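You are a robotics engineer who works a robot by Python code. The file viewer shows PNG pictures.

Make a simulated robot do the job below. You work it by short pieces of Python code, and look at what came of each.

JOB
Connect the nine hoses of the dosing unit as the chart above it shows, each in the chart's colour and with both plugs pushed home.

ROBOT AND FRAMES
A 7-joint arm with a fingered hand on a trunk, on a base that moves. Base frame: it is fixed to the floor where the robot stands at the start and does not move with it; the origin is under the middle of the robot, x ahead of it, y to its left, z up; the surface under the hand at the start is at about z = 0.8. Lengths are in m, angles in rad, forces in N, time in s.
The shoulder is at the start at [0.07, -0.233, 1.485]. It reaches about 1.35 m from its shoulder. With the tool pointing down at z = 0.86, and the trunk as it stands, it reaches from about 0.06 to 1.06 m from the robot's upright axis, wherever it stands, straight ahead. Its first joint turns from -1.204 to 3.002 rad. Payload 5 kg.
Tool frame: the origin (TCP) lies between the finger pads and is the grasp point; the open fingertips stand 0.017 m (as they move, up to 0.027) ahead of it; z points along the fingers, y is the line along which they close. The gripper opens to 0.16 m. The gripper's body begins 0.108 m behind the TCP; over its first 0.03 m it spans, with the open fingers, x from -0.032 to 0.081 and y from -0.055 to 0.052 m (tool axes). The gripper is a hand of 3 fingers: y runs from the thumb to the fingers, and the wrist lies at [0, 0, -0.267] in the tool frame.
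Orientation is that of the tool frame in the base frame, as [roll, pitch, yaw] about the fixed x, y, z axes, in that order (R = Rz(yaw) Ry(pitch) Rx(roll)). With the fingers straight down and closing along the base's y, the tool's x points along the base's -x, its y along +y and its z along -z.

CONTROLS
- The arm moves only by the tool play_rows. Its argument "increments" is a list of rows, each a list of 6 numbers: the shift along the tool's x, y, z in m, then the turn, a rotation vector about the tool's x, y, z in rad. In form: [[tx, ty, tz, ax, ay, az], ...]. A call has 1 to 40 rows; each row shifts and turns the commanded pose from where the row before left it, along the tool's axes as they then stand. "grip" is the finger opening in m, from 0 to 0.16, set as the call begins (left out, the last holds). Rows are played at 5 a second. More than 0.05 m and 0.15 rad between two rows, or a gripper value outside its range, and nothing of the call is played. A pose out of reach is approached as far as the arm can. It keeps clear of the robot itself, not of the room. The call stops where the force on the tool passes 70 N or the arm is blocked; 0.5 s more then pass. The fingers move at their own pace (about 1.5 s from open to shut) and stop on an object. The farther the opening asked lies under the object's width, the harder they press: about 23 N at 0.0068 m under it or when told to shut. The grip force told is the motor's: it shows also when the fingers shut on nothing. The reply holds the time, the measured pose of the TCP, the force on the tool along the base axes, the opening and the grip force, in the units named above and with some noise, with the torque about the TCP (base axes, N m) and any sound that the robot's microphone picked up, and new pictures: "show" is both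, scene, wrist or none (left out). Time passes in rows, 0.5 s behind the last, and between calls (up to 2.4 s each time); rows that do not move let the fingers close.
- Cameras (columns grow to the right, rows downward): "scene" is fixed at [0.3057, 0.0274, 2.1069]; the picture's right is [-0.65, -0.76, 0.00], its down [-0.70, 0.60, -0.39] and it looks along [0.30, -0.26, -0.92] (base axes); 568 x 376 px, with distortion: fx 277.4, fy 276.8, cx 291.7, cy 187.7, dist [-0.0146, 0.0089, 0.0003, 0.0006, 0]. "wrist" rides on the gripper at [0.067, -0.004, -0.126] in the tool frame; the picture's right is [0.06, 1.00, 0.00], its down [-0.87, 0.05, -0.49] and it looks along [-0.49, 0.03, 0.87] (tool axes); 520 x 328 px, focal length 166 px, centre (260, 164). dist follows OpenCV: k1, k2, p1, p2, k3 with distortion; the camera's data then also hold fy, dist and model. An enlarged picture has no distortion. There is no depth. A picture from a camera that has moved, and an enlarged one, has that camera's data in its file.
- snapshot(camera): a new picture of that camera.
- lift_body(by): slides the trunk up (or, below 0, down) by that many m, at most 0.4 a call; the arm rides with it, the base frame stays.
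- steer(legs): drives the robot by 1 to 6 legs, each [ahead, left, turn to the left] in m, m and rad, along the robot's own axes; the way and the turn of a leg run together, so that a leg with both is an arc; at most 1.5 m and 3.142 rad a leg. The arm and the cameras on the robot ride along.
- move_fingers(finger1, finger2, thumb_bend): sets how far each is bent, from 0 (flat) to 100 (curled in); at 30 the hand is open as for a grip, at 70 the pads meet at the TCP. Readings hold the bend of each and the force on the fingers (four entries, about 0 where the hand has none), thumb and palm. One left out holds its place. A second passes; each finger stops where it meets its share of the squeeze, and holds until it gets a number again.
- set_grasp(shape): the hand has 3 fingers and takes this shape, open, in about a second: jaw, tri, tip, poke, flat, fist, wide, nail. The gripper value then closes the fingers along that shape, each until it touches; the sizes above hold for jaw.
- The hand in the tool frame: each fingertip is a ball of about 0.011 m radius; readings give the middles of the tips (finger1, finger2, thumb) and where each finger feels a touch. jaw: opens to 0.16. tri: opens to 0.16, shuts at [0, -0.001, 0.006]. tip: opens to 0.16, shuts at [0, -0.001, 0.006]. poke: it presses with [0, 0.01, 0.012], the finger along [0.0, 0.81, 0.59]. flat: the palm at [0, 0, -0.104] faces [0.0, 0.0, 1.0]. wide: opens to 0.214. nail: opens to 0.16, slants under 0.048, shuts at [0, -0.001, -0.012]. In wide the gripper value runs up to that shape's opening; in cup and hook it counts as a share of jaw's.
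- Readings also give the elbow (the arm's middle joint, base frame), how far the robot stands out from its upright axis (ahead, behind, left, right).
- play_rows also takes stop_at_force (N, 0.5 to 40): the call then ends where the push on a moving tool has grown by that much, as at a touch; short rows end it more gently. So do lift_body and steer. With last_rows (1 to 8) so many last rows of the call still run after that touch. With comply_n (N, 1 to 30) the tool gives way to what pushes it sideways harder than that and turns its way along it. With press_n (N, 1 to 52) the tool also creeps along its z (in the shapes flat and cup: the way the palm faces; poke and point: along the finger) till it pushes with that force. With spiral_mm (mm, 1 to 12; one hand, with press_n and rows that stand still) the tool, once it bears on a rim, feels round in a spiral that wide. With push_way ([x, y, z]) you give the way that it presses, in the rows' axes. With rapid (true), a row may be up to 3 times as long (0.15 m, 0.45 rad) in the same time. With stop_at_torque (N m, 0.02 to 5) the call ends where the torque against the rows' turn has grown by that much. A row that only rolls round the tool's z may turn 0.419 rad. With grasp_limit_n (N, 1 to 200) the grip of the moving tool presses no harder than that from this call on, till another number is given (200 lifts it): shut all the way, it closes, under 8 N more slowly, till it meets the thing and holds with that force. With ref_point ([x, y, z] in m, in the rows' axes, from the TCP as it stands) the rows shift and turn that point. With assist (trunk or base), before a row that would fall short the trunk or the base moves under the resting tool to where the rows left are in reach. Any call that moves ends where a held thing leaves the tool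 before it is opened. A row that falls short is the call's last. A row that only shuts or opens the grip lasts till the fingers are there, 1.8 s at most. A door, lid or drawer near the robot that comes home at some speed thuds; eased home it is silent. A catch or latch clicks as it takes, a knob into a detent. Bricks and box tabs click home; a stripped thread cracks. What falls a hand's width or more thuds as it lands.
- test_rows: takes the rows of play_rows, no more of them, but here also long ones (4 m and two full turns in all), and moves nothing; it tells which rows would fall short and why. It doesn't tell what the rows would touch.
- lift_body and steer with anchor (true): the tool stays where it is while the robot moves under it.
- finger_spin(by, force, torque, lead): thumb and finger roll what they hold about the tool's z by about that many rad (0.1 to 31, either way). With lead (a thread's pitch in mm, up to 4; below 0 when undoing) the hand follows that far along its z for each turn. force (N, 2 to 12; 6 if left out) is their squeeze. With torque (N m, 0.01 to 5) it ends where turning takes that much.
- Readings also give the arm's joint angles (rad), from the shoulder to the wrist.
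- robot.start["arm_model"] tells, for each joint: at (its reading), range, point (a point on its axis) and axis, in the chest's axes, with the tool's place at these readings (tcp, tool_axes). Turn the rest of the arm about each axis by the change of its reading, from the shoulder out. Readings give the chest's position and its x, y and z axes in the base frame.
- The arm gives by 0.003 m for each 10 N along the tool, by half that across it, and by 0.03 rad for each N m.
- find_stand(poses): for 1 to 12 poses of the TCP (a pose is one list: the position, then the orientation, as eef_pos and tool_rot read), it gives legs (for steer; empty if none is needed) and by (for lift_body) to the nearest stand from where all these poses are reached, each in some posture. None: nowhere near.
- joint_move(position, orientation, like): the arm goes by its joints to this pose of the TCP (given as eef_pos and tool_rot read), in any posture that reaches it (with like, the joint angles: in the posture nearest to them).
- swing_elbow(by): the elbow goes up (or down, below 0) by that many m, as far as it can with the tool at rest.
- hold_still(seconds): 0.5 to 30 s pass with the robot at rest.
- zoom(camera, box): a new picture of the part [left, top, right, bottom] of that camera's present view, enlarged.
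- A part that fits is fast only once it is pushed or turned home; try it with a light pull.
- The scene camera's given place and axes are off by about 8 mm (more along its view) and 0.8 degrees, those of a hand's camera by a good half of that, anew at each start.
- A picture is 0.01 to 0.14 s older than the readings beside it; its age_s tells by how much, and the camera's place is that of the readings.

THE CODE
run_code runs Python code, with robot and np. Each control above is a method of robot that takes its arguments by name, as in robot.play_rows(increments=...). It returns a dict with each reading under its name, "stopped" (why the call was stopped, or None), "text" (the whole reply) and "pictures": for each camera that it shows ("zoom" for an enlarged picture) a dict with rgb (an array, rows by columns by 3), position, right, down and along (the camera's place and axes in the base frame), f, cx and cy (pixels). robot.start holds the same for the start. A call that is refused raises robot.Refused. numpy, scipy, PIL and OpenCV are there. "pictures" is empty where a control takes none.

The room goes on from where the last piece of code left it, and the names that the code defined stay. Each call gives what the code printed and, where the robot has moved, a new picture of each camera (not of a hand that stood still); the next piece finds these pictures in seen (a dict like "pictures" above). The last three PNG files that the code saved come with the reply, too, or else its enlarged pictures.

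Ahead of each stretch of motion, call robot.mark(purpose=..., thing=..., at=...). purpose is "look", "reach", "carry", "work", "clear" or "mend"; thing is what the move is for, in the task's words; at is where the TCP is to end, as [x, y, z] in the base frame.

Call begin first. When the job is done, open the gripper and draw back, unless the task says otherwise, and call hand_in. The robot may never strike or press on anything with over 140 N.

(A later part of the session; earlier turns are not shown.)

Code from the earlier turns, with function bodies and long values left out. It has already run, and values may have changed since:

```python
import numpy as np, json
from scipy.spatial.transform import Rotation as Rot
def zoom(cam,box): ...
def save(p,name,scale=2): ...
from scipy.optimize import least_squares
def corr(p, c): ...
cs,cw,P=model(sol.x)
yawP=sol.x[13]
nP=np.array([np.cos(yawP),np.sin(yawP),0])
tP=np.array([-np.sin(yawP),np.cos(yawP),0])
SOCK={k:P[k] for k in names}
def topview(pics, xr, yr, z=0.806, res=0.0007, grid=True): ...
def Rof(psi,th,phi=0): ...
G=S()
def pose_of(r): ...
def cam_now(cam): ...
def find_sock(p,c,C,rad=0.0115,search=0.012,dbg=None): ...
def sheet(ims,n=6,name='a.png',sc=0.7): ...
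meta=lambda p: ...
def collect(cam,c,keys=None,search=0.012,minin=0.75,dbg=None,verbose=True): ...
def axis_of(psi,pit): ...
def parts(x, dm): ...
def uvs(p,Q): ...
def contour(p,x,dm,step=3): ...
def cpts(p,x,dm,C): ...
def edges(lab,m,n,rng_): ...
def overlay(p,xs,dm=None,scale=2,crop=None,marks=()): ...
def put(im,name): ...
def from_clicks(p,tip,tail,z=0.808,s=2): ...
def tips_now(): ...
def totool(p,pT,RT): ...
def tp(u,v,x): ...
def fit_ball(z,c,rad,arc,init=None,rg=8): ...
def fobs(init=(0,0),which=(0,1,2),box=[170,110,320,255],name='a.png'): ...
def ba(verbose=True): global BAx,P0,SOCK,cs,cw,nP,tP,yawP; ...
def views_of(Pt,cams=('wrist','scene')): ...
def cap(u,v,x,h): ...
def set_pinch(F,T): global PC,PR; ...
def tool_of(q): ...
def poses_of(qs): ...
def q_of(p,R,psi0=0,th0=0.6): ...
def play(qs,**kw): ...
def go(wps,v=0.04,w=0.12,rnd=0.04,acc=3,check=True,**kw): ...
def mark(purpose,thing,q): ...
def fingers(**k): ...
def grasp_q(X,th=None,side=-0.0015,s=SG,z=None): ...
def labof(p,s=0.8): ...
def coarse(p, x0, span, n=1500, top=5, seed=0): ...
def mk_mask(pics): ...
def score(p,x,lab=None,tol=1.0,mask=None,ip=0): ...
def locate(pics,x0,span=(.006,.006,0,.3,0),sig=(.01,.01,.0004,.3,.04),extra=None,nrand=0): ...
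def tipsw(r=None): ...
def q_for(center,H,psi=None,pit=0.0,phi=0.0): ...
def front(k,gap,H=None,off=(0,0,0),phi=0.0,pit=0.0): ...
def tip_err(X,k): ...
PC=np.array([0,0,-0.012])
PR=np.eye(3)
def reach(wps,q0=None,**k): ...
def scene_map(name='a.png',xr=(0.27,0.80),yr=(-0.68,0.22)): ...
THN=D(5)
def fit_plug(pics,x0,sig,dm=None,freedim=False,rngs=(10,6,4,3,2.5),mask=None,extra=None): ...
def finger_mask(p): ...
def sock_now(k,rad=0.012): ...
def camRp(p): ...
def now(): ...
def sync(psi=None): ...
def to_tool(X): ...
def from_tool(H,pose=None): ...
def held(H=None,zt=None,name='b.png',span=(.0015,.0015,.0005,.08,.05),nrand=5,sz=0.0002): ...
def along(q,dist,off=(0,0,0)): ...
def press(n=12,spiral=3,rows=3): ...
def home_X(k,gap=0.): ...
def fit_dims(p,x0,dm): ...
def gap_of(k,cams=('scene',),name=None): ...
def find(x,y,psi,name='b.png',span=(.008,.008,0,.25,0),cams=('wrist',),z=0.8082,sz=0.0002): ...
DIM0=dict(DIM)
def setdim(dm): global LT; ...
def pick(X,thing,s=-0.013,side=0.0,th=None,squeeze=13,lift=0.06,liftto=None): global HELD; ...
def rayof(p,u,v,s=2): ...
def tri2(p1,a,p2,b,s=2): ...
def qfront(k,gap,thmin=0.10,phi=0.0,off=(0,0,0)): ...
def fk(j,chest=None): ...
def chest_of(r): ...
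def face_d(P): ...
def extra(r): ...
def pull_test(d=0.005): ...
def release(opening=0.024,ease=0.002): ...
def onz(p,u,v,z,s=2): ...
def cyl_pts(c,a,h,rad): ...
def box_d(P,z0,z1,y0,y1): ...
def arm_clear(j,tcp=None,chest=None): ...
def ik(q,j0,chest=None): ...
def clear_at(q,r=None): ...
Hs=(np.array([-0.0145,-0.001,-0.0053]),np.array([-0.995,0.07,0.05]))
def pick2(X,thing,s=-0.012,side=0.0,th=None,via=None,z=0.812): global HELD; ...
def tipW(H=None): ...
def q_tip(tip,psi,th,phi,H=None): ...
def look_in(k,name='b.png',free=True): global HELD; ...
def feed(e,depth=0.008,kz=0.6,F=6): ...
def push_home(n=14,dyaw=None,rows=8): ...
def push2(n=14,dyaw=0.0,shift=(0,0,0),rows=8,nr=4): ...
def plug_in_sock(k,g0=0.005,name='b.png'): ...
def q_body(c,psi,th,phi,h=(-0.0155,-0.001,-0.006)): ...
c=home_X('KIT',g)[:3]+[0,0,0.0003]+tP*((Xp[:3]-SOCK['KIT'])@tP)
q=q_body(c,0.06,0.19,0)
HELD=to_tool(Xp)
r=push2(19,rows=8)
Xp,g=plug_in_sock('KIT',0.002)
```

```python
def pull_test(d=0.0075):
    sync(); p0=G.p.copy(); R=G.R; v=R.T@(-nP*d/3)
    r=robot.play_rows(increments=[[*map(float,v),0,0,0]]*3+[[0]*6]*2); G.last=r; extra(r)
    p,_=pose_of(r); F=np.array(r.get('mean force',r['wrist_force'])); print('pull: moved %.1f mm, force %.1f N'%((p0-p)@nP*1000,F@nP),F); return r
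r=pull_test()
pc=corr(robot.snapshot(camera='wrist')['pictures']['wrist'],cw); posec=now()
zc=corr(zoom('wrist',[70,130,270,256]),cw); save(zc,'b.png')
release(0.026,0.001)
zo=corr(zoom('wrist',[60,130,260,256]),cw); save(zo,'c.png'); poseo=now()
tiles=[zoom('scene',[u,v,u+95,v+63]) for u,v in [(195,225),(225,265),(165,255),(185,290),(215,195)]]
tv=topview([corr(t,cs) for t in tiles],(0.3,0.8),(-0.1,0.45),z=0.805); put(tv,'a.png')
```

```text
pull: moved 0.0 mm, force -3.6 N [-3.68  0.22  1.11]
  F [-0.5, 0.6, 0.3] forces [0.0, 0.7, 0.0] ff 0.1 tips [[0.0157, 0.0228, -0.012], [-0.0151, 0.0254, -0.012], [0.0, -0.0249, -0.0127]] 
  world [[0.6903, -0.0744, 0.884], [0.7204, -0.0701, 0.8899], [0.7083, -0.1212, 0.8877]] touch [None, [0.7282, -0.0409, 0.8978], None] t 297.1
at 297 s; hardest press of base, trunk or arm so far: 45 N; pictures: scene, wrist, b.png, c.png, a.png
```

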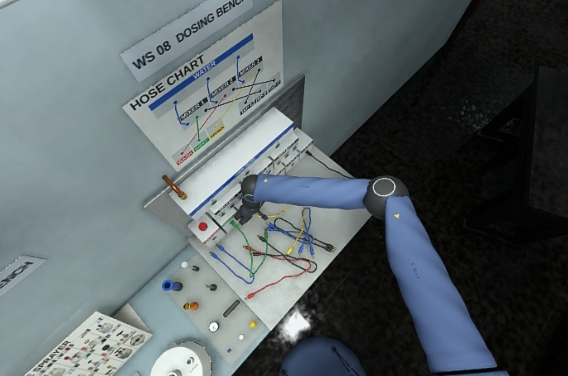

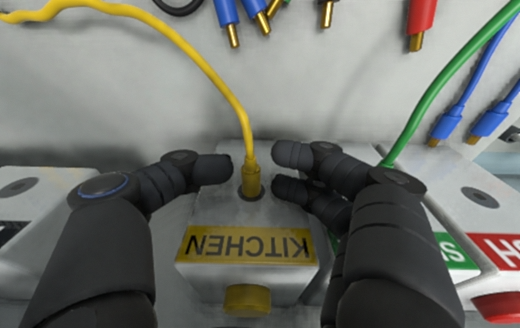

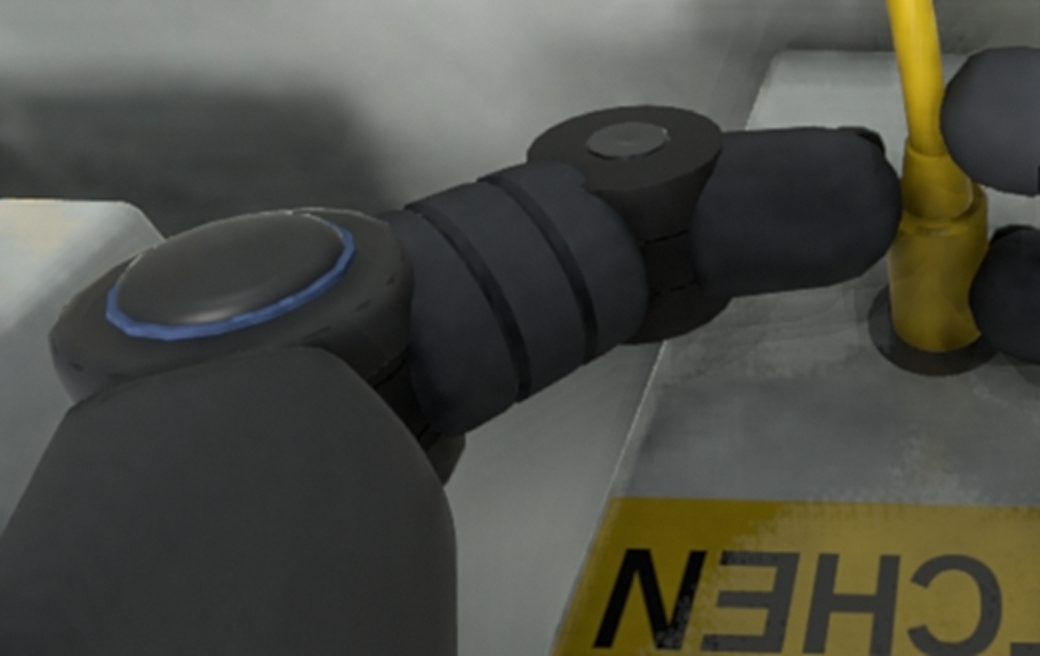

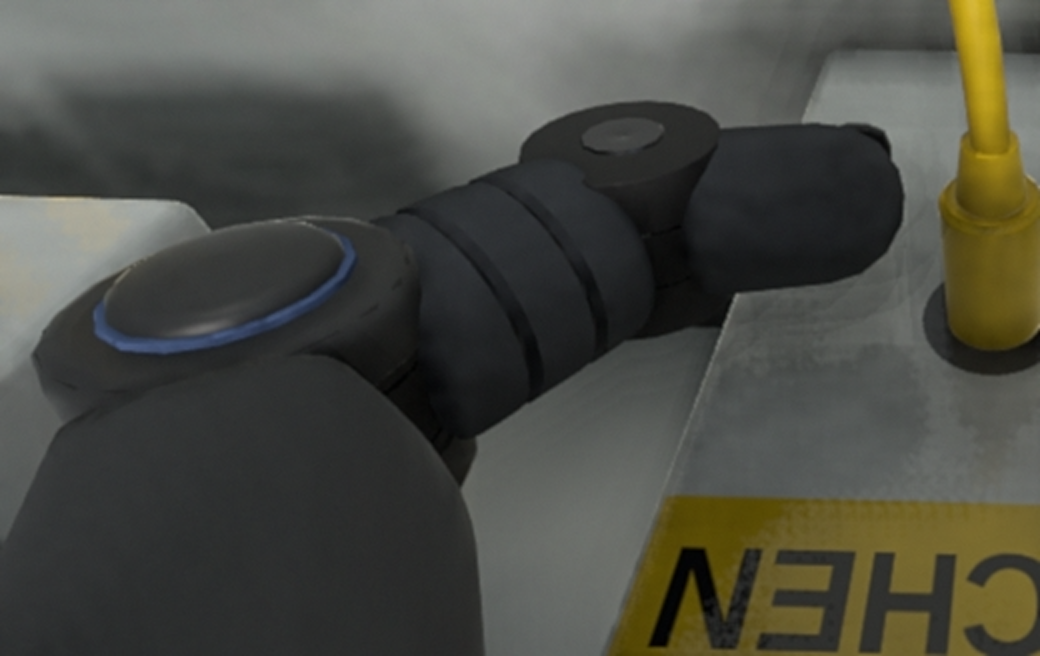

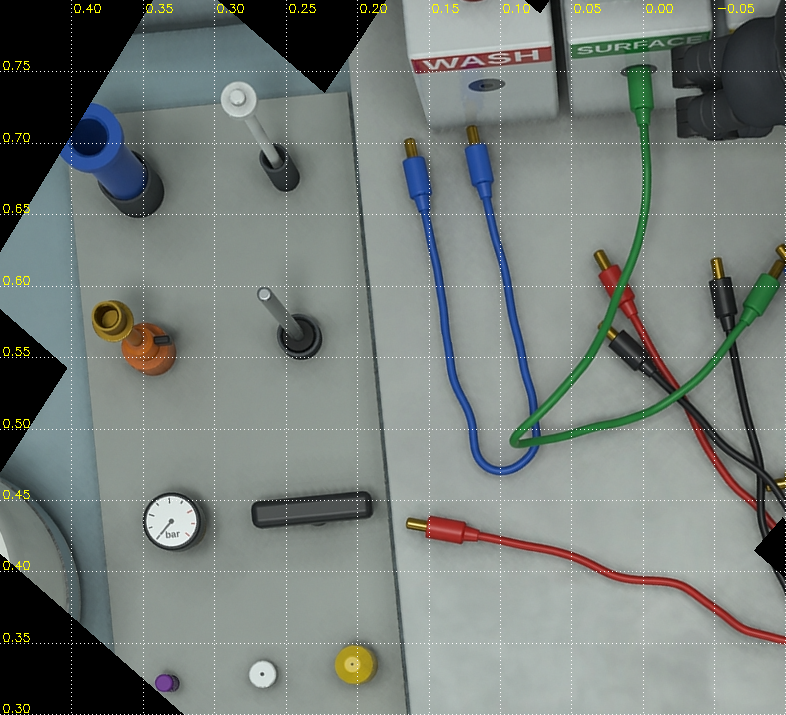

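```python
def intool(p,pose,u,v,x):
    o,d=rayof(p,u,v); o=pose[1].T@(o-pose[0]); d=pose[1].T@d; return ((o+d*(x-o[0])/d[0])*1000).round(1)
print('closed: distal c',intool(zc,posec,627,140,0.0125),'edges',intool(zc,posec,528,152,0.0115),intool(zc,posec,722,138,0.0115),intool(zc,posec,640,105,0.0115))
print('  prox c',intool(zc,posec,230,280,0.014),'outer',intool(zc,posec,52,340,0.0125))
print('open: distal c',intool(zo,poseo,622,135,0.0125),'edges',intool(zo,poseo,520,150,0.0115),intool(zo,poseo,720,135,0.0115),intool(zo,poseo,635,100,0.0115))
print('  prox c',intool(zo,poseo,222,290,0.014),'outer',intool(zo,poseo,33,355,0.0125))
zf=corr(zoom('wrist',[260,110,460,236]),cw); save(zf,'b.png')
zs=corr(zoom('scene',[170,235,250,300]),cs); save(zs,'a.png')
```

```text
closed: distal c [ 12.5 -41.5 -20.9] edges [ 11.5 -52.9 -23.8] [ 11.5 -30.4 -16.9] [ 11.5 -44.4  -8.3]
  prox c [ 14.  -64.9 -55.5] outer [ 12.5 -74.7 -63. ]
open: distal c [ 12.5 -48.9 -20.4] edges [ 11.5 -60.2 -24.1] [ 11.5 -37.6 -16.9] [ 11.5 -52.6  -7.8]
  prox c [ 14.  -68.8 -57.4] outer [ 12.5 -78.4 -65.2]
at 297 s; hardest press of base, trunk or arm so far: 45 N; pictures: b.png, a.png
```

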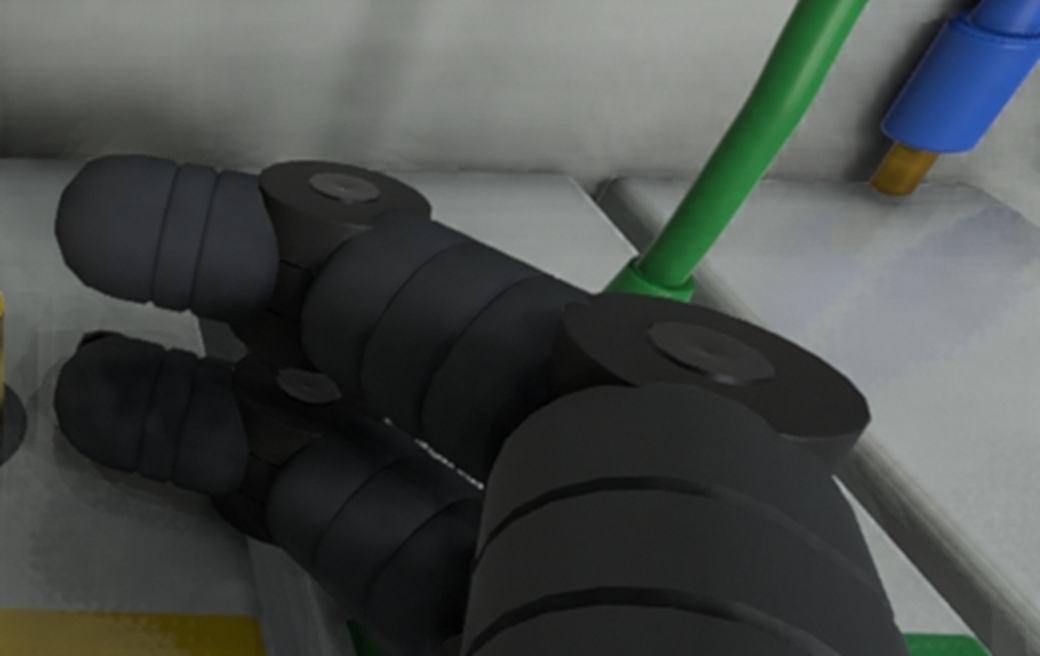

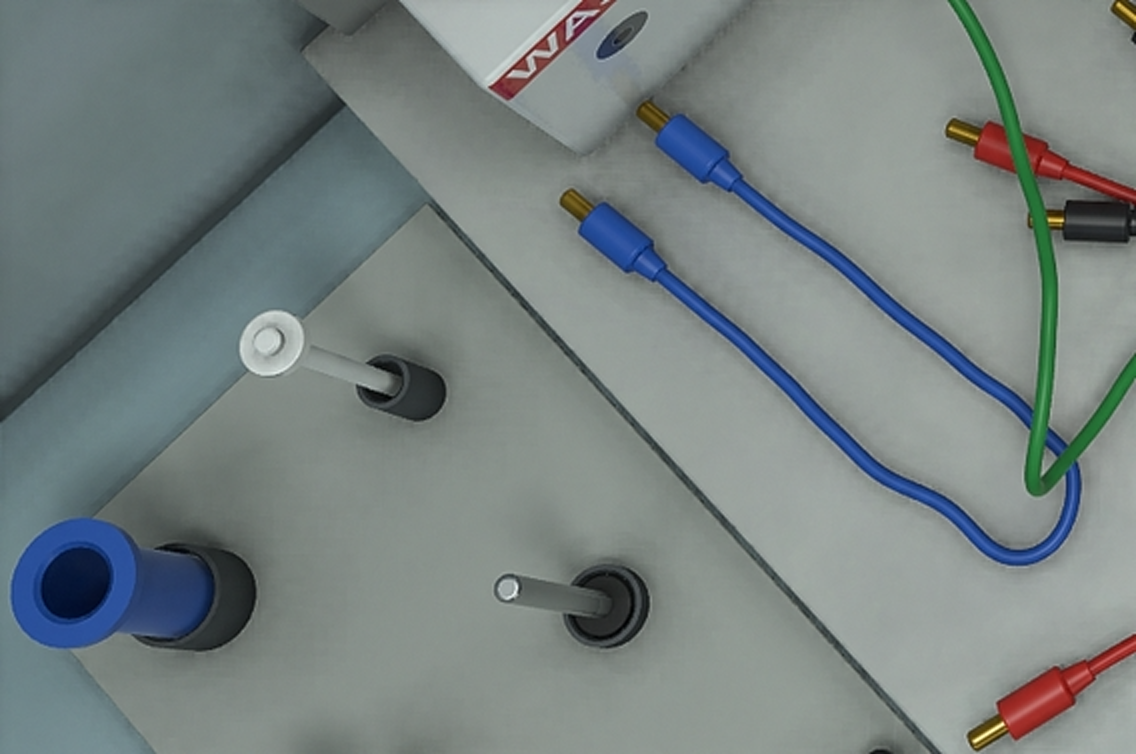

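```python
def swivel(P):
    s=P[1]; w=P[4]; u=(w-s)/np.linalg.norm(w-s); e=P[3]-s; e=e-u*(e@u); up=np.array([0,0,1.])-u*u[2]; up/=np.linalg.norm(up); rt=np.cross(u,up)
    return np.arctan2(e@rt,e@up)
def ik2(q,j0,chest,sw):
    p,R=tool_of(q); j0=np.array(j0)
    def f(j):
        P,A,T=fk(j,chest); return np.r_[(P[7]-p)*100,Rot.from_matrix(T@R.T).as_rotvec()*30,(swivel(P)-sw)*10,(j-j0)*0.02]
    return least_squares(f,j0).x
r=G.last; ch=chest_of(r); j0=r['joint angles']; sw0=swivel(fk(j0,ch)[0]); print('swivel',sw0,j0)
qW=front('WASH',-0.014,H=Hs); qW[4]=0.17
qB=np.array([0.671,0.113,0.814,0.17,THN,0.12])
qT=front('TB',-0.014,H=Hs); qT[4]=0.15
for dy in(0,0.15,0.3):
    for dsw in(0,-0.4,-0.8):
        c=(ch[0]+[0,dy,0],ch[1]); out=[]
        for q in(qW,qB,qT):
            j=ik2(q,j0,c,sw0+dsw); a=arm_clear(j,tool_of(q)[0],c); out.append((float(a['j5']),float(a['j6']),round(np.linalg.norm(fk(j,c)[0][7]-tool_of(q)[0])*1000)))
        print(dy,dsw,out,j.round(2))
```

```text
swivel 1.395524165668534 [1.297, 0.621, -1.747, 1.285, -1.021, -0.234, 0.567]
0 0 [(-1.4, 9.5, 0), (-6.5, 24.3, 0), (33.4, 19.5, 0)] [ 1.24  0.74 -1.62  0.83 -1.06 -0.01  0.06]
0 -0.4 [(12.4, 12.2, 0), (5.5, 28.6, 0), (31.2, 10.6, 0)] [ 1.44  0.71 -2.13  0.91 -0.83  0.24  0.32]
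0 -0.8 [(27.2, 22.1, 0), (20.6, 28.3, 0), (35.2, 4.4, 0)] [ 1.59  0.62 -2.59  0.98 -0.51  0.41  0.64]
0.15 0 [(3.8, 10.0, 0), (-0.8, 18.6, 0), (10.0, 9.7, 4)] [ 1.23  0.59 -1.57  0.19 -1.09  0.19 -0.38]
0.15 -0.4 [(12.3, 9.6, 0), (5.8, 25.9, 0), (14.0, 14.0, 0)] [ 1.28  0.61 -2.01  0.31 -0.94  0.49 -0.08]
0.15 -0.8 [(23.2, 14.7, 0), (17.6, 29.1, 0), (42.5, 9.2, 0)] [ 1.42  0.65 -2.48  0.58 -0.57  0.64  0.38]
0.3 0 [(14.0, 12.8, 0), (8.1, 9.5, 0), (37.2, 34.9, 44)] [ 1.2   0.7  -1.61  0.19 -0.95  0.25 -0.43]
0.3 -0.4 [(18.2, 10.0, 0), (10.4, 19.7, 0), (42.2, 40.4, 38)] [ 1.24  0.68 -2.1   0.21 -0.75  0.6  -0.07]
0.3 -0.8 [(25.3, 9.9, 0), (19.5, 27.7, 0), (67.3, 29.9, 30)] [ 1.24  0.65 -2.48  0.2  -0.45  0.84  0.32]
at 297 s; hardest press of base, trunk or arm so far: 45 N; pictures: none, as the robot has not moved
```

```python
sync(); q0=G.q.copy()
qh=np.array([0.635,0.105,0.885,0.17,THN,0.12])
mark('clear','yellow hose plug',along(q0,-0.05,off=[0,0,0.05]))
r=go([along(q0,-0.010,off=[0,0,0.026]),np.r_[along(q0,-0.05,off=[0,0.01,0.06])[:3],0.08,0.14,0.02],[0.635,0.06,0.955,0.15,THN,0.08],qh+[0,0,0.03,0,0,0]],v=0.035,rnd=0.025); extra(r)
mark('reach','blue hose plug',[0.671,0.113,0.814,0.17,THN,0.12])
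r=robot.swing_elbow(by=0.17); G.last=r; extra(r); print(r['elbow'],r['joint angles'],swivel(fk(r['joint angles'],chest_of(r))[0]),r['stopped'])
sync()
setdim(DIM0)
X,s=find(0.685,0.115,0.17,cams=('wrist',))
print(clear_at(grasp_q(X,th=THN,side=0,s=-0.013,z=0.813)+[0,0,0,0,0,0.12]))
save(robot.snapshot(camera='wrist')['pictures']['wrist'],'c.png')
```

```text
t 299.9 pos [0.6351, 0.1071, 0.9018] F [-0.8, -0.8, 0.6] open 0.0266 ff 0.1 stop None j [1.29, 0.471, -1.688, 1.401, -1.141, -0.176, 0.721]
   pinch [0.6344 0.1055 0.9137 0.1664 0.0816 0.1202] off mm [-0.7  0.5 -1.3] rot mrad [-0.8  5.6 -2.9]
[0.4131, -0.1791, 1.5578] [1.672, 0.293, -2.41, 1.484, -0.621, 0.138, 1.063] 0.8165514482903619 None
plug [0.6846 0.1143 0.8082 0.2106 0.0493] score 0.91
{'j5': np.float64(12.4), 'fore': np.float64(38.1), 'l56': np.float64(24.3), 'j6': np.float64(26.2), 'l7': np.float64(28.2)}
at 302 s; hardest press of base, trunk or arm so far: 45 N; pictures: scene, wrist, b.png, c.png
```

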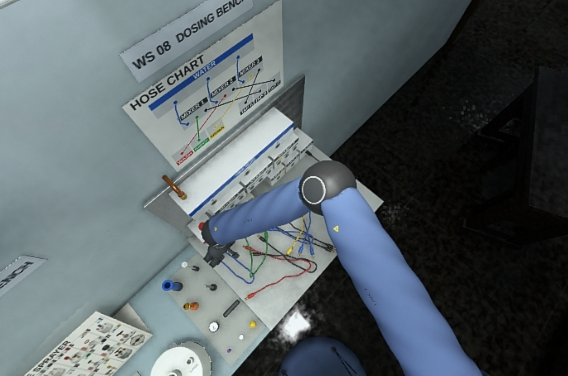

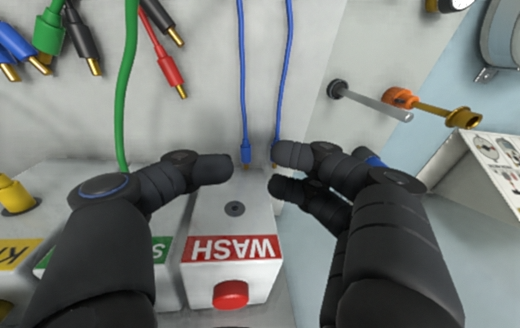

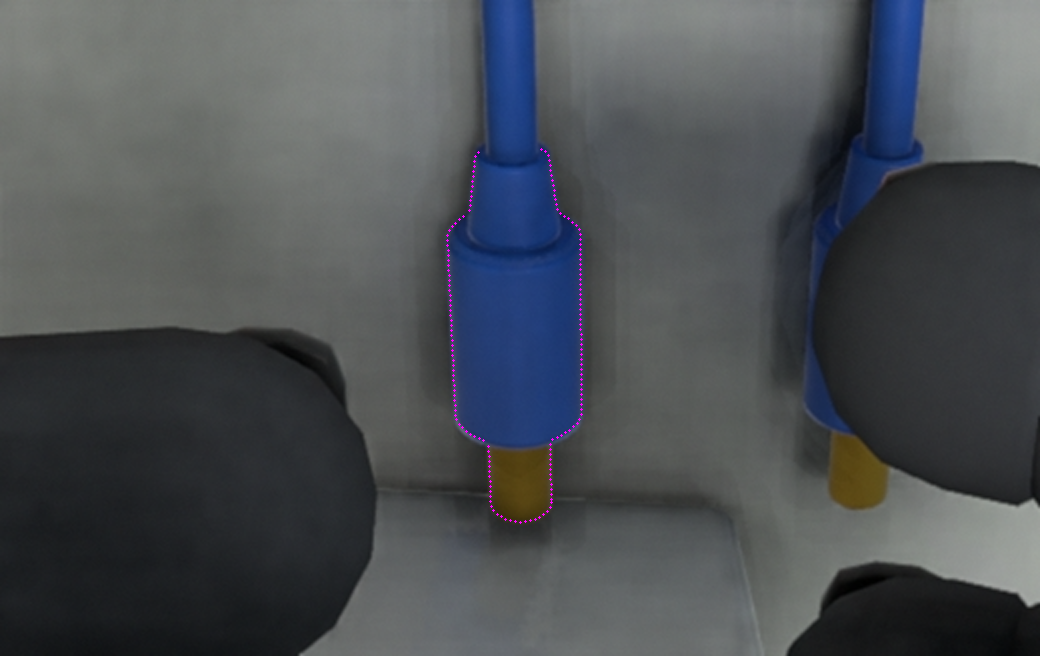

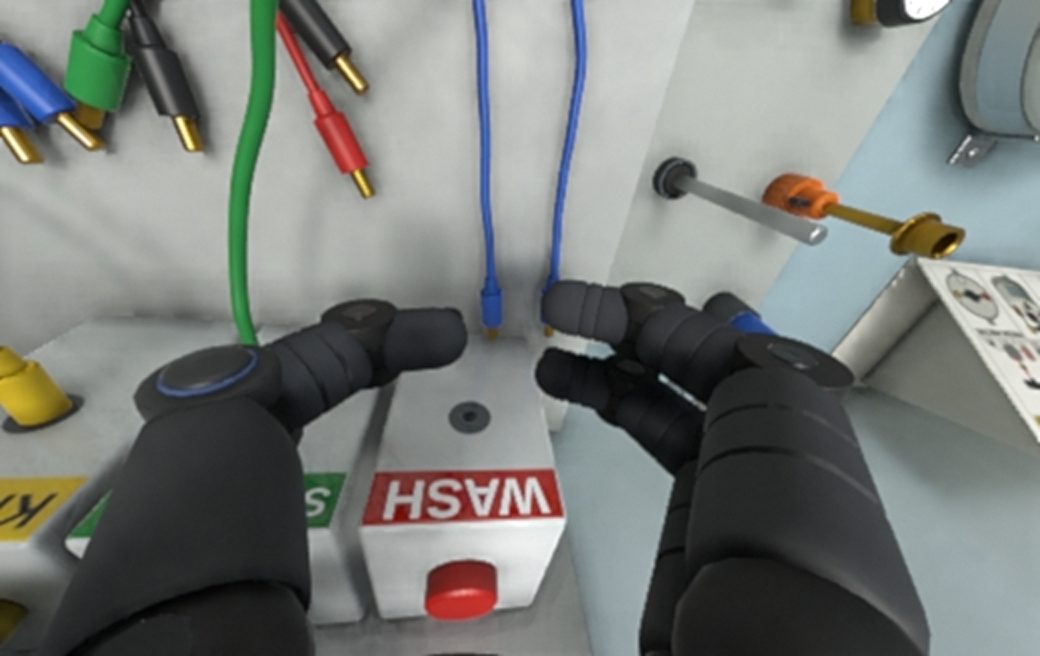

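```python
def pick3(X,thing,s=-0.013,side=0.0,th=None,phi=0.0,via=None,z=None,minclear=4):
    global HELD
    z=(0.812+abs(phi)*0.018+X[2]-0.8082) if z is None else z
    gq=grasp_q(X,th=THN if th is None else th,side=side,s=s,z=z); gq[5]=phi; sync(); gq[3]+=2*np.pi*np.round((G.q[3]-gq[3])/(2*np.pi))
    mark('reach',thing,gq)
    r=go(([] if via is None else via)+[gq+[0,0,0.026,0,0,0],gq+[0,0,0.015,0,0,0]],v=0.02,w=0.1,rnd=0.012,acc=2); extra(r)
    r=robot.play_rows(increments=[[0]*6]); G.last=r; sync()
    c=clear_at(gq); print(c)
    if min(c.values())<minclear: print('TOO CLOSE'); return
    r=go([gq+[0,0,0.005,0,0,0],gq+[0,0,-0.004,0,0,0]],v=0.004,acc=1,rnd=0.002,stop_at_force=3.0,check=False); extra(r)
    r=robot.play_rows(increments=[[0,0,0,0,0,0]],grip=0.0,grasp_limit_n=5,press_n=3); G.last=r; tipsw(); extra(r)
    HELD=to_tool(X); H,sc=held(HELD,span=(.003,.003,.001,.25,.05),nrand=10,sz=0.001); HELD=H; sync()
    return H,sc
gq=grasp_q(X,th=THN,side=0,s=-0.035,z=0.86); gq[5]=0.12
pick3(X,'blue hose plug',phi=0.12,via=[gq])
save(robot.snapshot(camera='wrist')['pictures']['wrist'],'c.png')
```

```text
t 304.1 pos [0.6725, 0.1149, 0.8141] F [0.5, 0.4, 0.1] open 0.0266 ff 0.0 stop None j [1.431, 0.293, -2.19, 1.22, -0.754, 0.103, 0.805]
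   pinch [0.6718 0.1133 0.826  0.2071 0.0857 0.1231] off mm [-0.1  1.7 -3.2] rot mrad [ 2.7  2.2 -3.3]
{'j5': np.float64(2.7), 'fore': np.float64(31.7), 'l56': np.float64(23.8), 'j6': np.float64(25.2), 'l7': np.float64(28.2)}
TOO CLOSE
at 304 s; hardest press of base, trunk or arm so far: 45 N; pictures: scene, wrist, c.png
```

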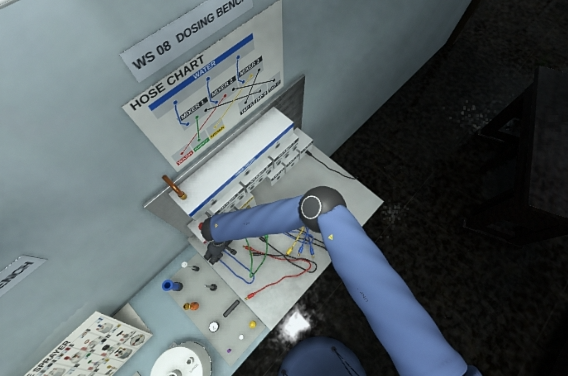

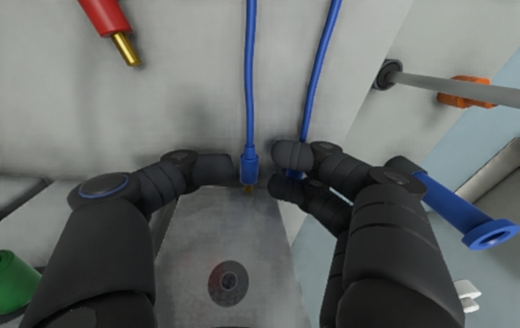

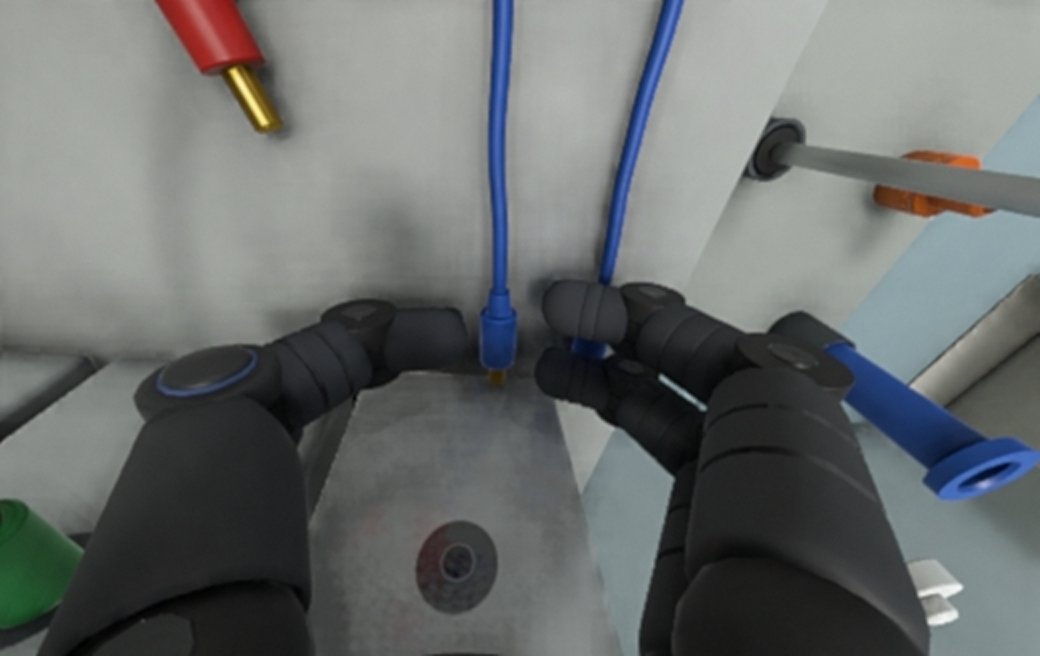

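```python
r=robot.swing_elbow(by=0.08); G.last=r; extra(r); print(r['elbow'],r['joint angles']); sync()
X,s=find(X[0],X[1],X[3],span=(.002,.002,0,.1,0),name=None) if False else find(X[0],X[1],X[3],span=(.002,.002,0,.1,0))
def finish_pick(X,s=-0.013,side=0.0,th=None,phi=0.0,z=None):
    global HELD
    z=(0.812+abs(phi)*0.018+X[2]-0.8082) if z is None else z
    gq=grasp_q(X,th=THN if th is None else th,side=side,s=s,z=z); gq[5]=phi; sync(); gq[3]+=2*np.pi*np.round((G.q[3]-gq[3])/(2*np.pi))
    print(clear_at(gq))
    r=go([gq+[0,0,0.006,0,0,0],gq+[0,0,-0.004,0,0,0]],v=0.004,acc=1,rnd=0.002,stop_at_force=3.0,check=False); extra(r)
    r=robot.play_rows(increments=[[0,0,0,0,0,0]],grip=0.0,grasp_limit_n=5,press_n=3); G.last=r; tipsw(); extra(r)
    HELD=to_tool(X); H,sc=held(HELD,span=(.003,.003,.001,.25,.05),nrand=10,sz=0.001); HELD=H; sync()
    return H,sc
finish_pick(X,th=0.1,phi=0.12)
```

```text
[0.4212, -0.1181, 1.4964] [1.56, 0.178, -2.525, 1.257, -0.482, 0.229, 1.037]
plug [0.6844 0.1152 0.8084 0.2084 0.0372] score 0.90
{'j5': np.float64(18.6), 'fore': np.float64(43.1), 'l56': np.float64(27.8), 'j6': np.float64(29.7), 'l7': np.float64(31.1)}
t 307.3 pos [0.6739, 0.1134, 0.8021] F [0.3, -0.3, 1.8] open 0.0257 ff 0.1 stop stopped in row 5: the force on the tool changed by as much as was asked; the commanded pose now lies on the row's line, as far along as the tool got j [1.497, 0.218, -2.414, 1.223, -0.567, 0.175, 0.942]
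   pinch [0.673  0.1118 0.814  0.2086 0.1017 0.118 ] off mm [0. 0. 0.] rot mrad [0. 0. 0.]
  F [0.6, -0.1, 1.8] forces [1.5, 4.5, 5.1] ff 5.1 tips [[0.0152, 0.0121, -0.0115], [-0.0152, 0.0141, -0.0121], [0.0004, -0.017, -0.0133]] 
  world [[0.6557, 0.1209, 0.8134], [0.6849, 0.1286, 0.8173], [0.676, 0.0952, 0.8131]] touch [[0.6606, 0.1139, 0.8099], [0.6861, 0.121, 0.8117], [0.6744, 0.1037, 0.8103]] t 309.0
held [0.6832 0.1126 0.8096 0.1514 0.0141] score 0.93 in tool mm [-9.6 -1.7 -6.2] [-0.995 -0.056  0.081]
at 309 s; hardest press of base, trunk or arm so far: 45 N; pictures: scene, wrist, b.png
```

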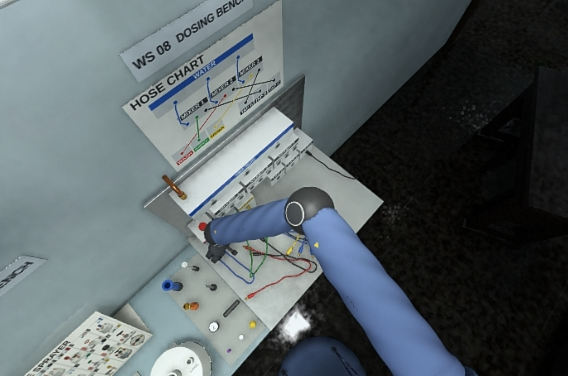

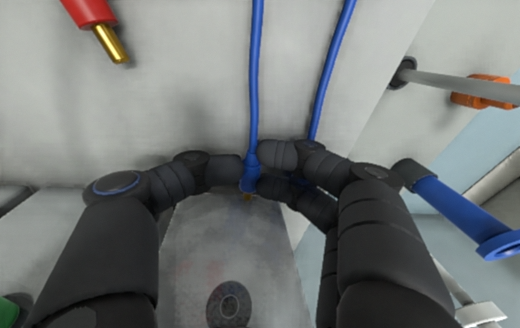

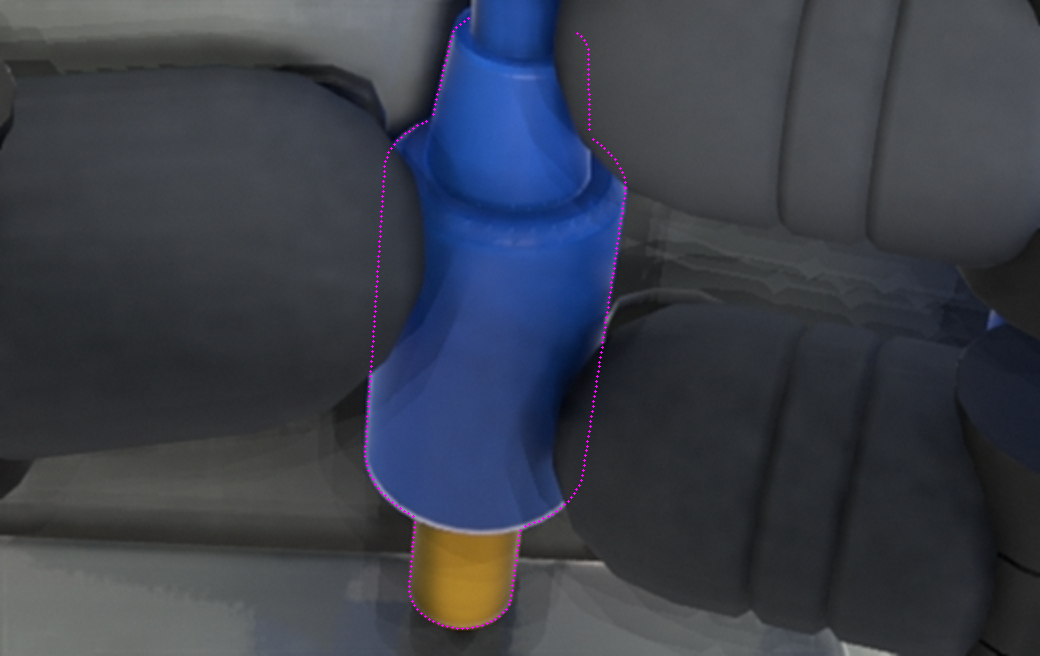

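```python
mark('mend','blue hose plug',G.q+np.r_[-0.0045*axis_of(G.q[3],0),0,0,0])
r=robot.play_rows(increments=[[0]*6],grip=0.019); G.last=r; sync()
X,s=find(*from_tool(HELD)[[0,1,3]],span=(.002,.002,0,.1,0))
gq=grasp_q(X,th=0.1,side=0.001,s=-0.0135,z=G.q[2]+0.0005); gq[5]=0.12
go([gq],v=0.003,acc=1,check=False)
r=robot.play_rows(increments=[[0]*6]*2); G.last=r
print('before close',(to_tool(X)[0]*1000).round(1))
r=robot.play_rows(increments=[[0,0,0,0,0,0]],grip=0.0,grasp_limit_n=5,press_n=3); G.last=r; tipsw(); extra(r)
HELD,sc=held(to_tool(X),span=(.003,.003,.001,.25,.05),nrand=10,sz=0.001); sync()
```

```text
plug [0.6842 0.1139 0.8084 0.1729 0.0373] score 0.93
t 311.0 pos [0.6722, 0.115, 0.8026] F [0.4, 0.1, 2.1] open 0.0193 ff 0.0 stop None j [1.492, 0.227, -2.382, 1.232, -0.6, 0.157, 0.965]
   pinch [0.6713 0.1134 0.8145 0.1717 0.0956 0.1161] off mm [ 0.6  0.8 -0.1] rot mrad [-4.6  3.6 -0.6]
before close [-13.7  -1.5  -3.7]
  F [0.7, -0.4, 2.9] forces [0.8, 1.9, 1.1] ff 5.1 tips [[0.0145, 0.0099, -0.0102], [-0.0153, 0.0169, -0.0124], [-0.0005, -0.0184, -0.0125]] 
  world [[0.6555, 0.1211, 0.8128], [0.6834, 0.1323, 0.8186], [0.6748, 0.0954, 0.8131]] touch [[0.6603, 0.1132, 0.809], [0.6785, 0.1583, 0.816], [0.6735, 0.1047, 0.8118]] t 313.0
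held [0.6838 0.1143 0.8102 0.2615 0.0613] score 0.89 in tool mm [-13.4  -1.1  -5. ] [-0.995  0.095  0.044]
at 313 s; hardest press of base, trunk or arm so far: 45 N; pictures: scene, wrist, b.png
```

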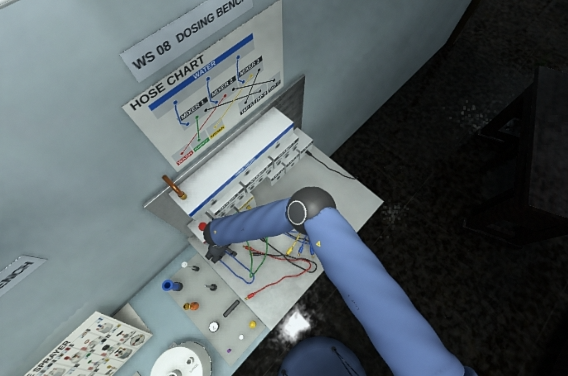

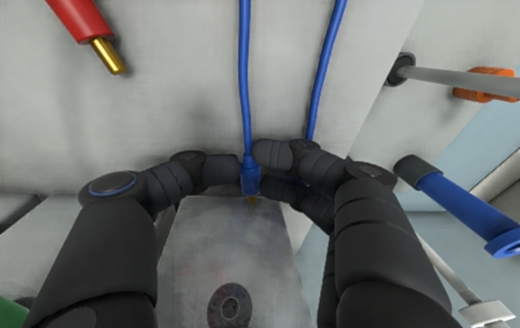

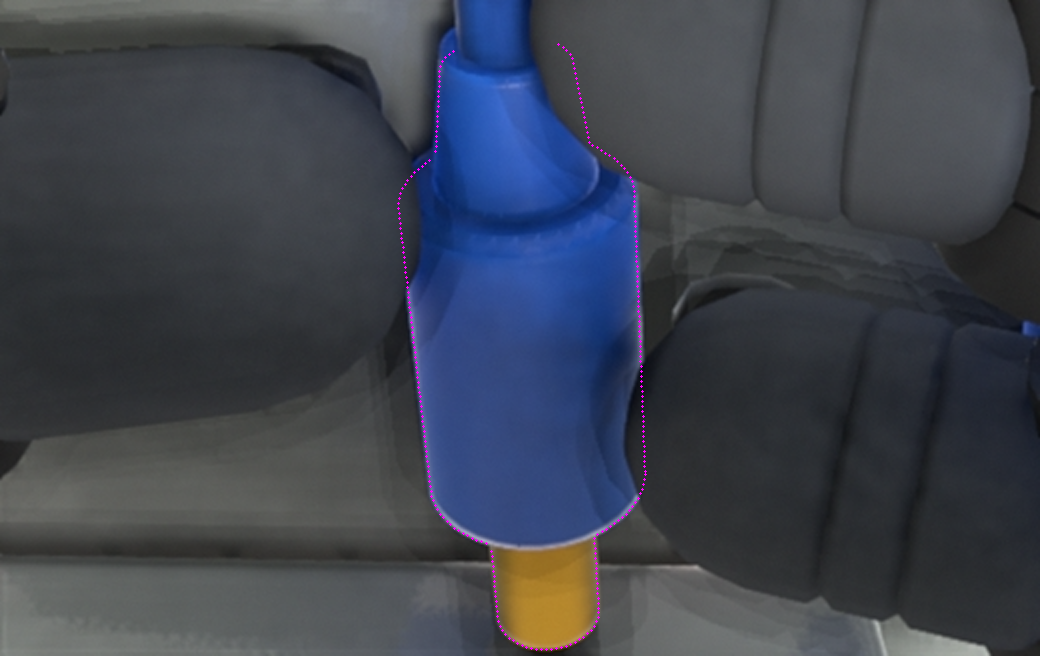

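```python
sync()
k='M1H'; qf=qfront(k,0.02,thmin=0.14); print(qf)
mark('carry','blue hose plug to MIXER 1 H2O',qfront(k,0.0,thmin=0.14))
r=go([G.q+[-0.003,0,0.012,0,0,0]],v=0.005,acc=2,grip=0.0,grasp_limit_n=12); tipsw(); extra(r)
r=go([[0.64,0.108,0.87,0.15,0.12,0.06],[0.625,0.07,0.99,0.05,0.14,0],along(qf,-0.02),qf],v=0.028,w=0.1,rnd=0.03); tipsw(); extra(r)
robot.hold_still(seconds=0.5)
OFF,e,inl=look_in(k)
scene_map('a.png')
print(clear_at(qfront(k,-0.014,thmin=0.14)))
save(robot.snapshot(camera='wrist')['pictures']['wrist'],'c.png')
```

```text
[ 0.6617  0.0115  1.0298 -0.0001  0.1404  0.    ]
t 314.3 pos [0.6684, 0.1153, 0.8142] F [-0.8, -0.1, 0.2] open 0.0066 ff 8.4 stop None j [1.457, 0.278, -2.26, 1.244, -0.698, 0.103, 0.892]
   pinch [0.6675 0.1137 0.8261 0.17   0.0957 0.1191] off mm [ 0.5  1.4 -1.9] rot mrad [-1.6 -0.8 -3.2]
  F [-0.8, -0.1, 0.2] forces [2.1, 3.3, 7.1] ff 8.4 tips [[0.0156, 0.0107, -0.0122], [-0.0146, 0.0152, -0.0115], [0.0001, -0.0174, -0.0145]] 
  world [[0.6504, 0.1217, 0.826], [0.6793, 0.1309, 0.8288], [0.6701, 0.0963, 0.8265]] touch [[0.656, 0.1145, 0.8219], [0.6824, 0.1239, 0.8247], [0.6706, 0.1063, 0.8229]] t 314.3
t 318.0 pos [0.6635, 0.0134, 1.0156] F [0.5, -0.5, -0.4] open 0.0049 ff 8.4 stop None j [1.667, 0.51, -2.077, 1.564, -1.044, -0.047, 1.049]
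   pinch [ 0.6618  0.0135  1.0275 -0.0016  0.146  -0.0065] off mm [ 0.1  1.9 -2.4] rot mrad [-6.5 -5.6 -1.4]
  F [0.5, -0.5, -0.4] forces [2.7, 3.4, 7.2] ff 8.4 tips [[0.0141, 0.0096, -0.0109], [-0.015, 0.0138, -0.0123], [-0.0003, -0.0155, -0.0137]] 
  world [[0.648, 0.0231, 1.0243], [0.6766, 0.0273, 1.0299], [0.6618, -0.002, 1.0293]] touch [[0.6526, 0.0165, 1.0179], [0.6768, 0.0184, 1.0254], [0.6654, 0.0055, 1.0223]] t 318.0
held [ 0.676   0.0118  1.0231 -0.015   0.1615] score 0.96 in tool mm [-13.5  -1.   -5.2] [-1.    -0.017 -0.016]
tip rel socket mm: in -20.0 left -1.6 up 0.1 | yaw -0.110 pitch 0.162
socket seen: left -0.4 up 0.2  r 12.1 inl 1.00
  tip rel SEEN socket: in -20.0 left -1.2 up -0.0
{'j5': np.float64(112.8), 'fore': np.float64(130.1), 'l56': np.float64(65.0), 'j6': np.float64(27.7), 'l7': np.float64(8.9)}
at 319 s; hardest press of base, trunk or arm so far: 45 N; pictures: scene, wrist, b.png, a.png, c.png
```

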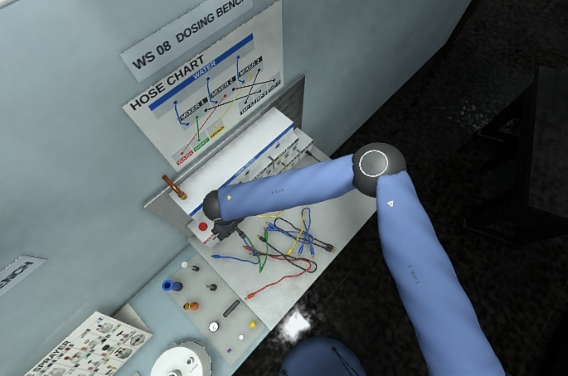

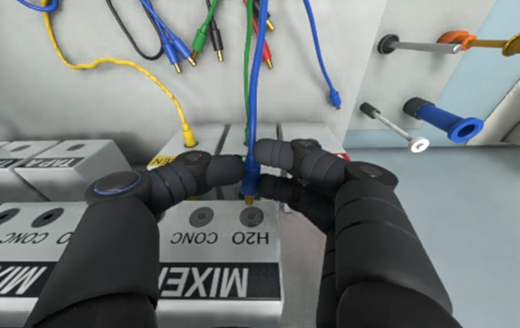

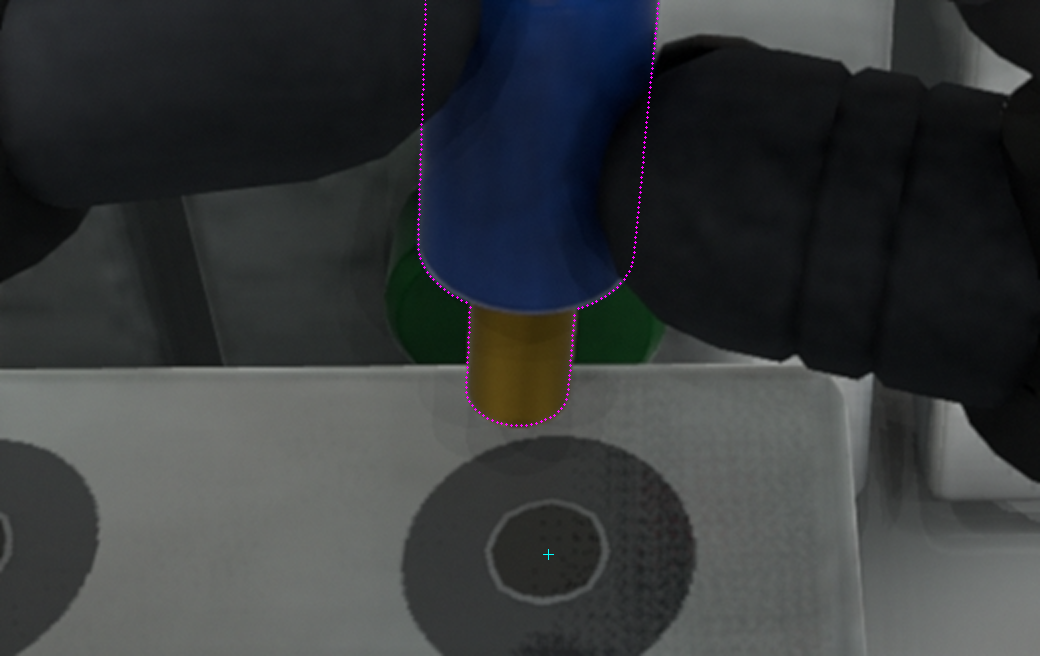

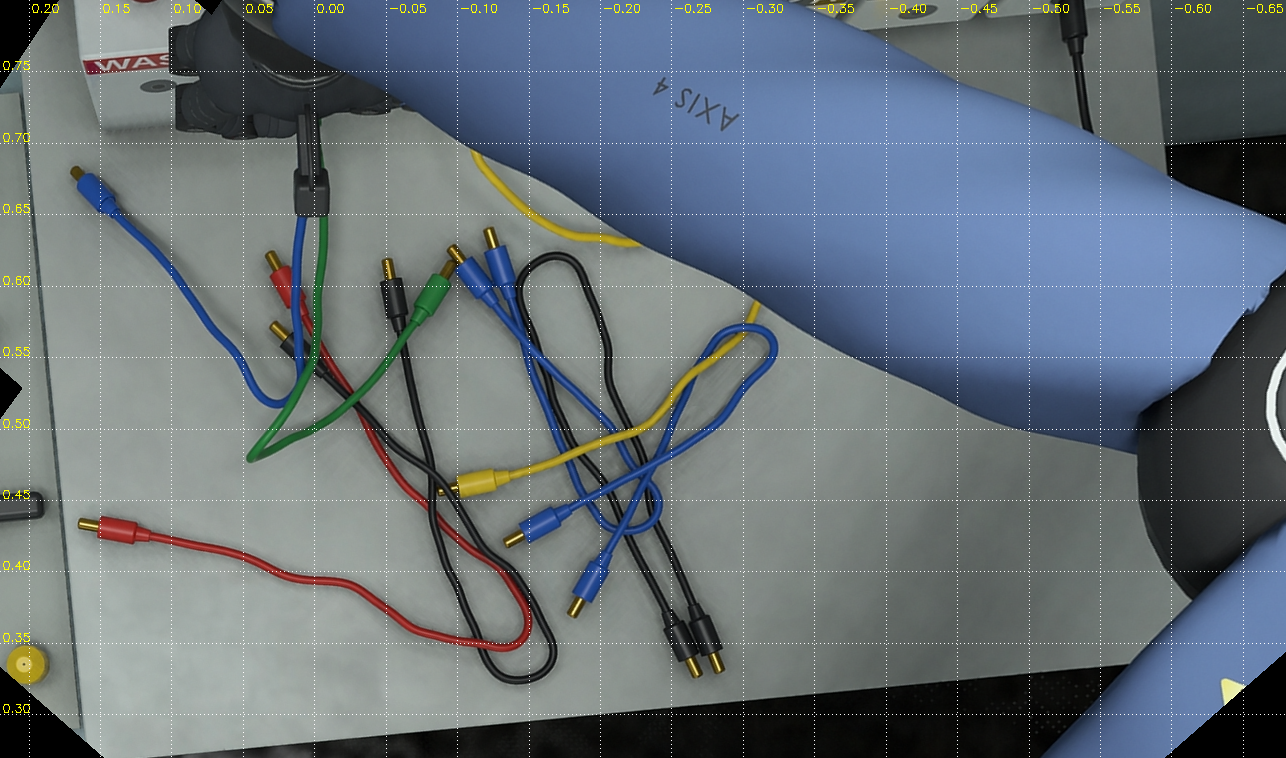

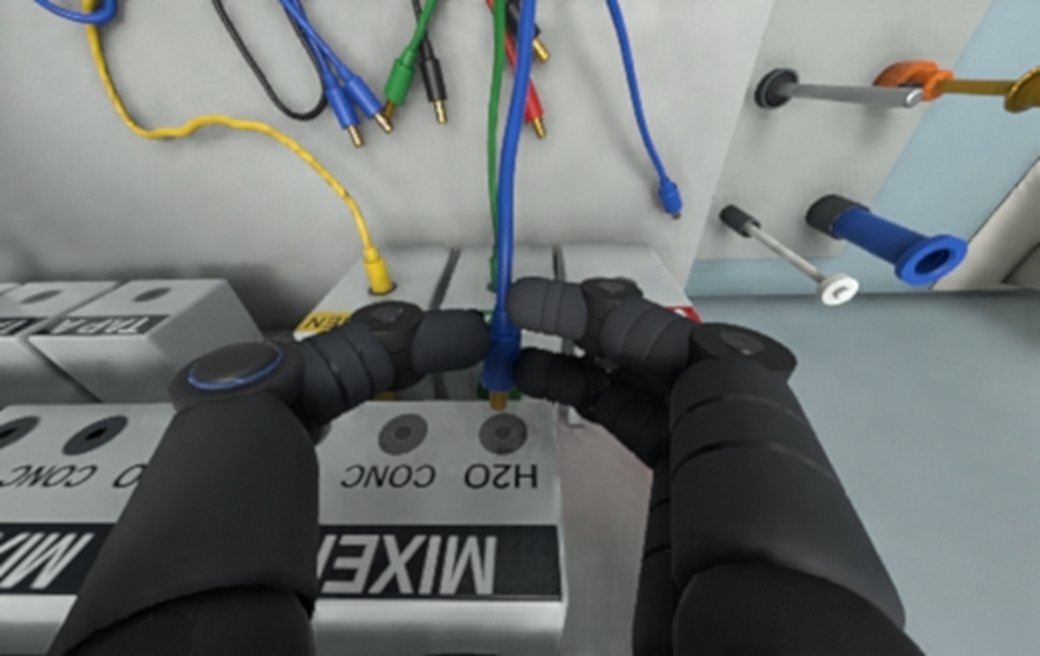

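```python
def aim(k,off,gap=0.004,th=0.12,phi=0.0,dyaw=0.0):
    sync(); q=q_for(SOCK[k],HELD,phi=phi); psi=q[3]+dyaw
    # heading that makes the plug square to the panel at this tilt
    for _ in range(3):
        a=Rof(psi,th,phi)@PR.T@HELD[1]; psi-=np.arctan2(a[1],a[0])-yawP-dyaw
    q=q_tip(SOCK[k]+off-nP*gap,psi,th,phi); print('aim',q.round(4),'plug pitch %.3f'%np.arcsin(a[2]),clear_at(along(q,gap+0.015)))
    r=go([q],v=0.007,w=0.04,acc=2,check=False); extra(r); G.last=robot.play_rows(increments=[[0]*6])
    return look_in(k)
OFF,e,inl=aim(k,OFF,0.005)
```

```text
aim [0.6767 0.0109 1.029  0.112  0.12   0.    ] plug pitch 0.136 {'j5': np.float64(113.8), 'fore': np.float64(128.3), 'l56': np.float64(64.9), 'j6': np.float64(25.1), 'l7': np.float64(4.6)}
t 319.7 pos [0.6779, 0.0121, 1.0169] F [-0.8, -0.3, -0.3] open 0.0049 ff 8.3 stop None j [1.67, 0.492, -2.086, 1.503, -1.037, 0.019, 0.904]
   pinch [ 0.6765  0.012   1.0288  0.1085  0.119  -0.0006] off mm [-0.2  1.  -0.2] rot mrad [-0.7  0.9 -3.5]
held [0.6906 0.012  1.0241 0.092  0.1889] score 0.92 in tool mm [-12.6  -1.   -5.2] [-0.997 -0.015 -0.071]
tip rel socket mm: in -5.5 left 0.0 up 1.8 | yaw -0.003 pitch 0.189
socket seen: left 0.1 up 0.6  r 12.1 inl 0.89
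  tip rel SEEN socket: in -5.5 left -0.1 up 1.2
at 320 s; hardest press of base, trunk or arm so far: 45 N; pictures: scene, wrist, b.png
```

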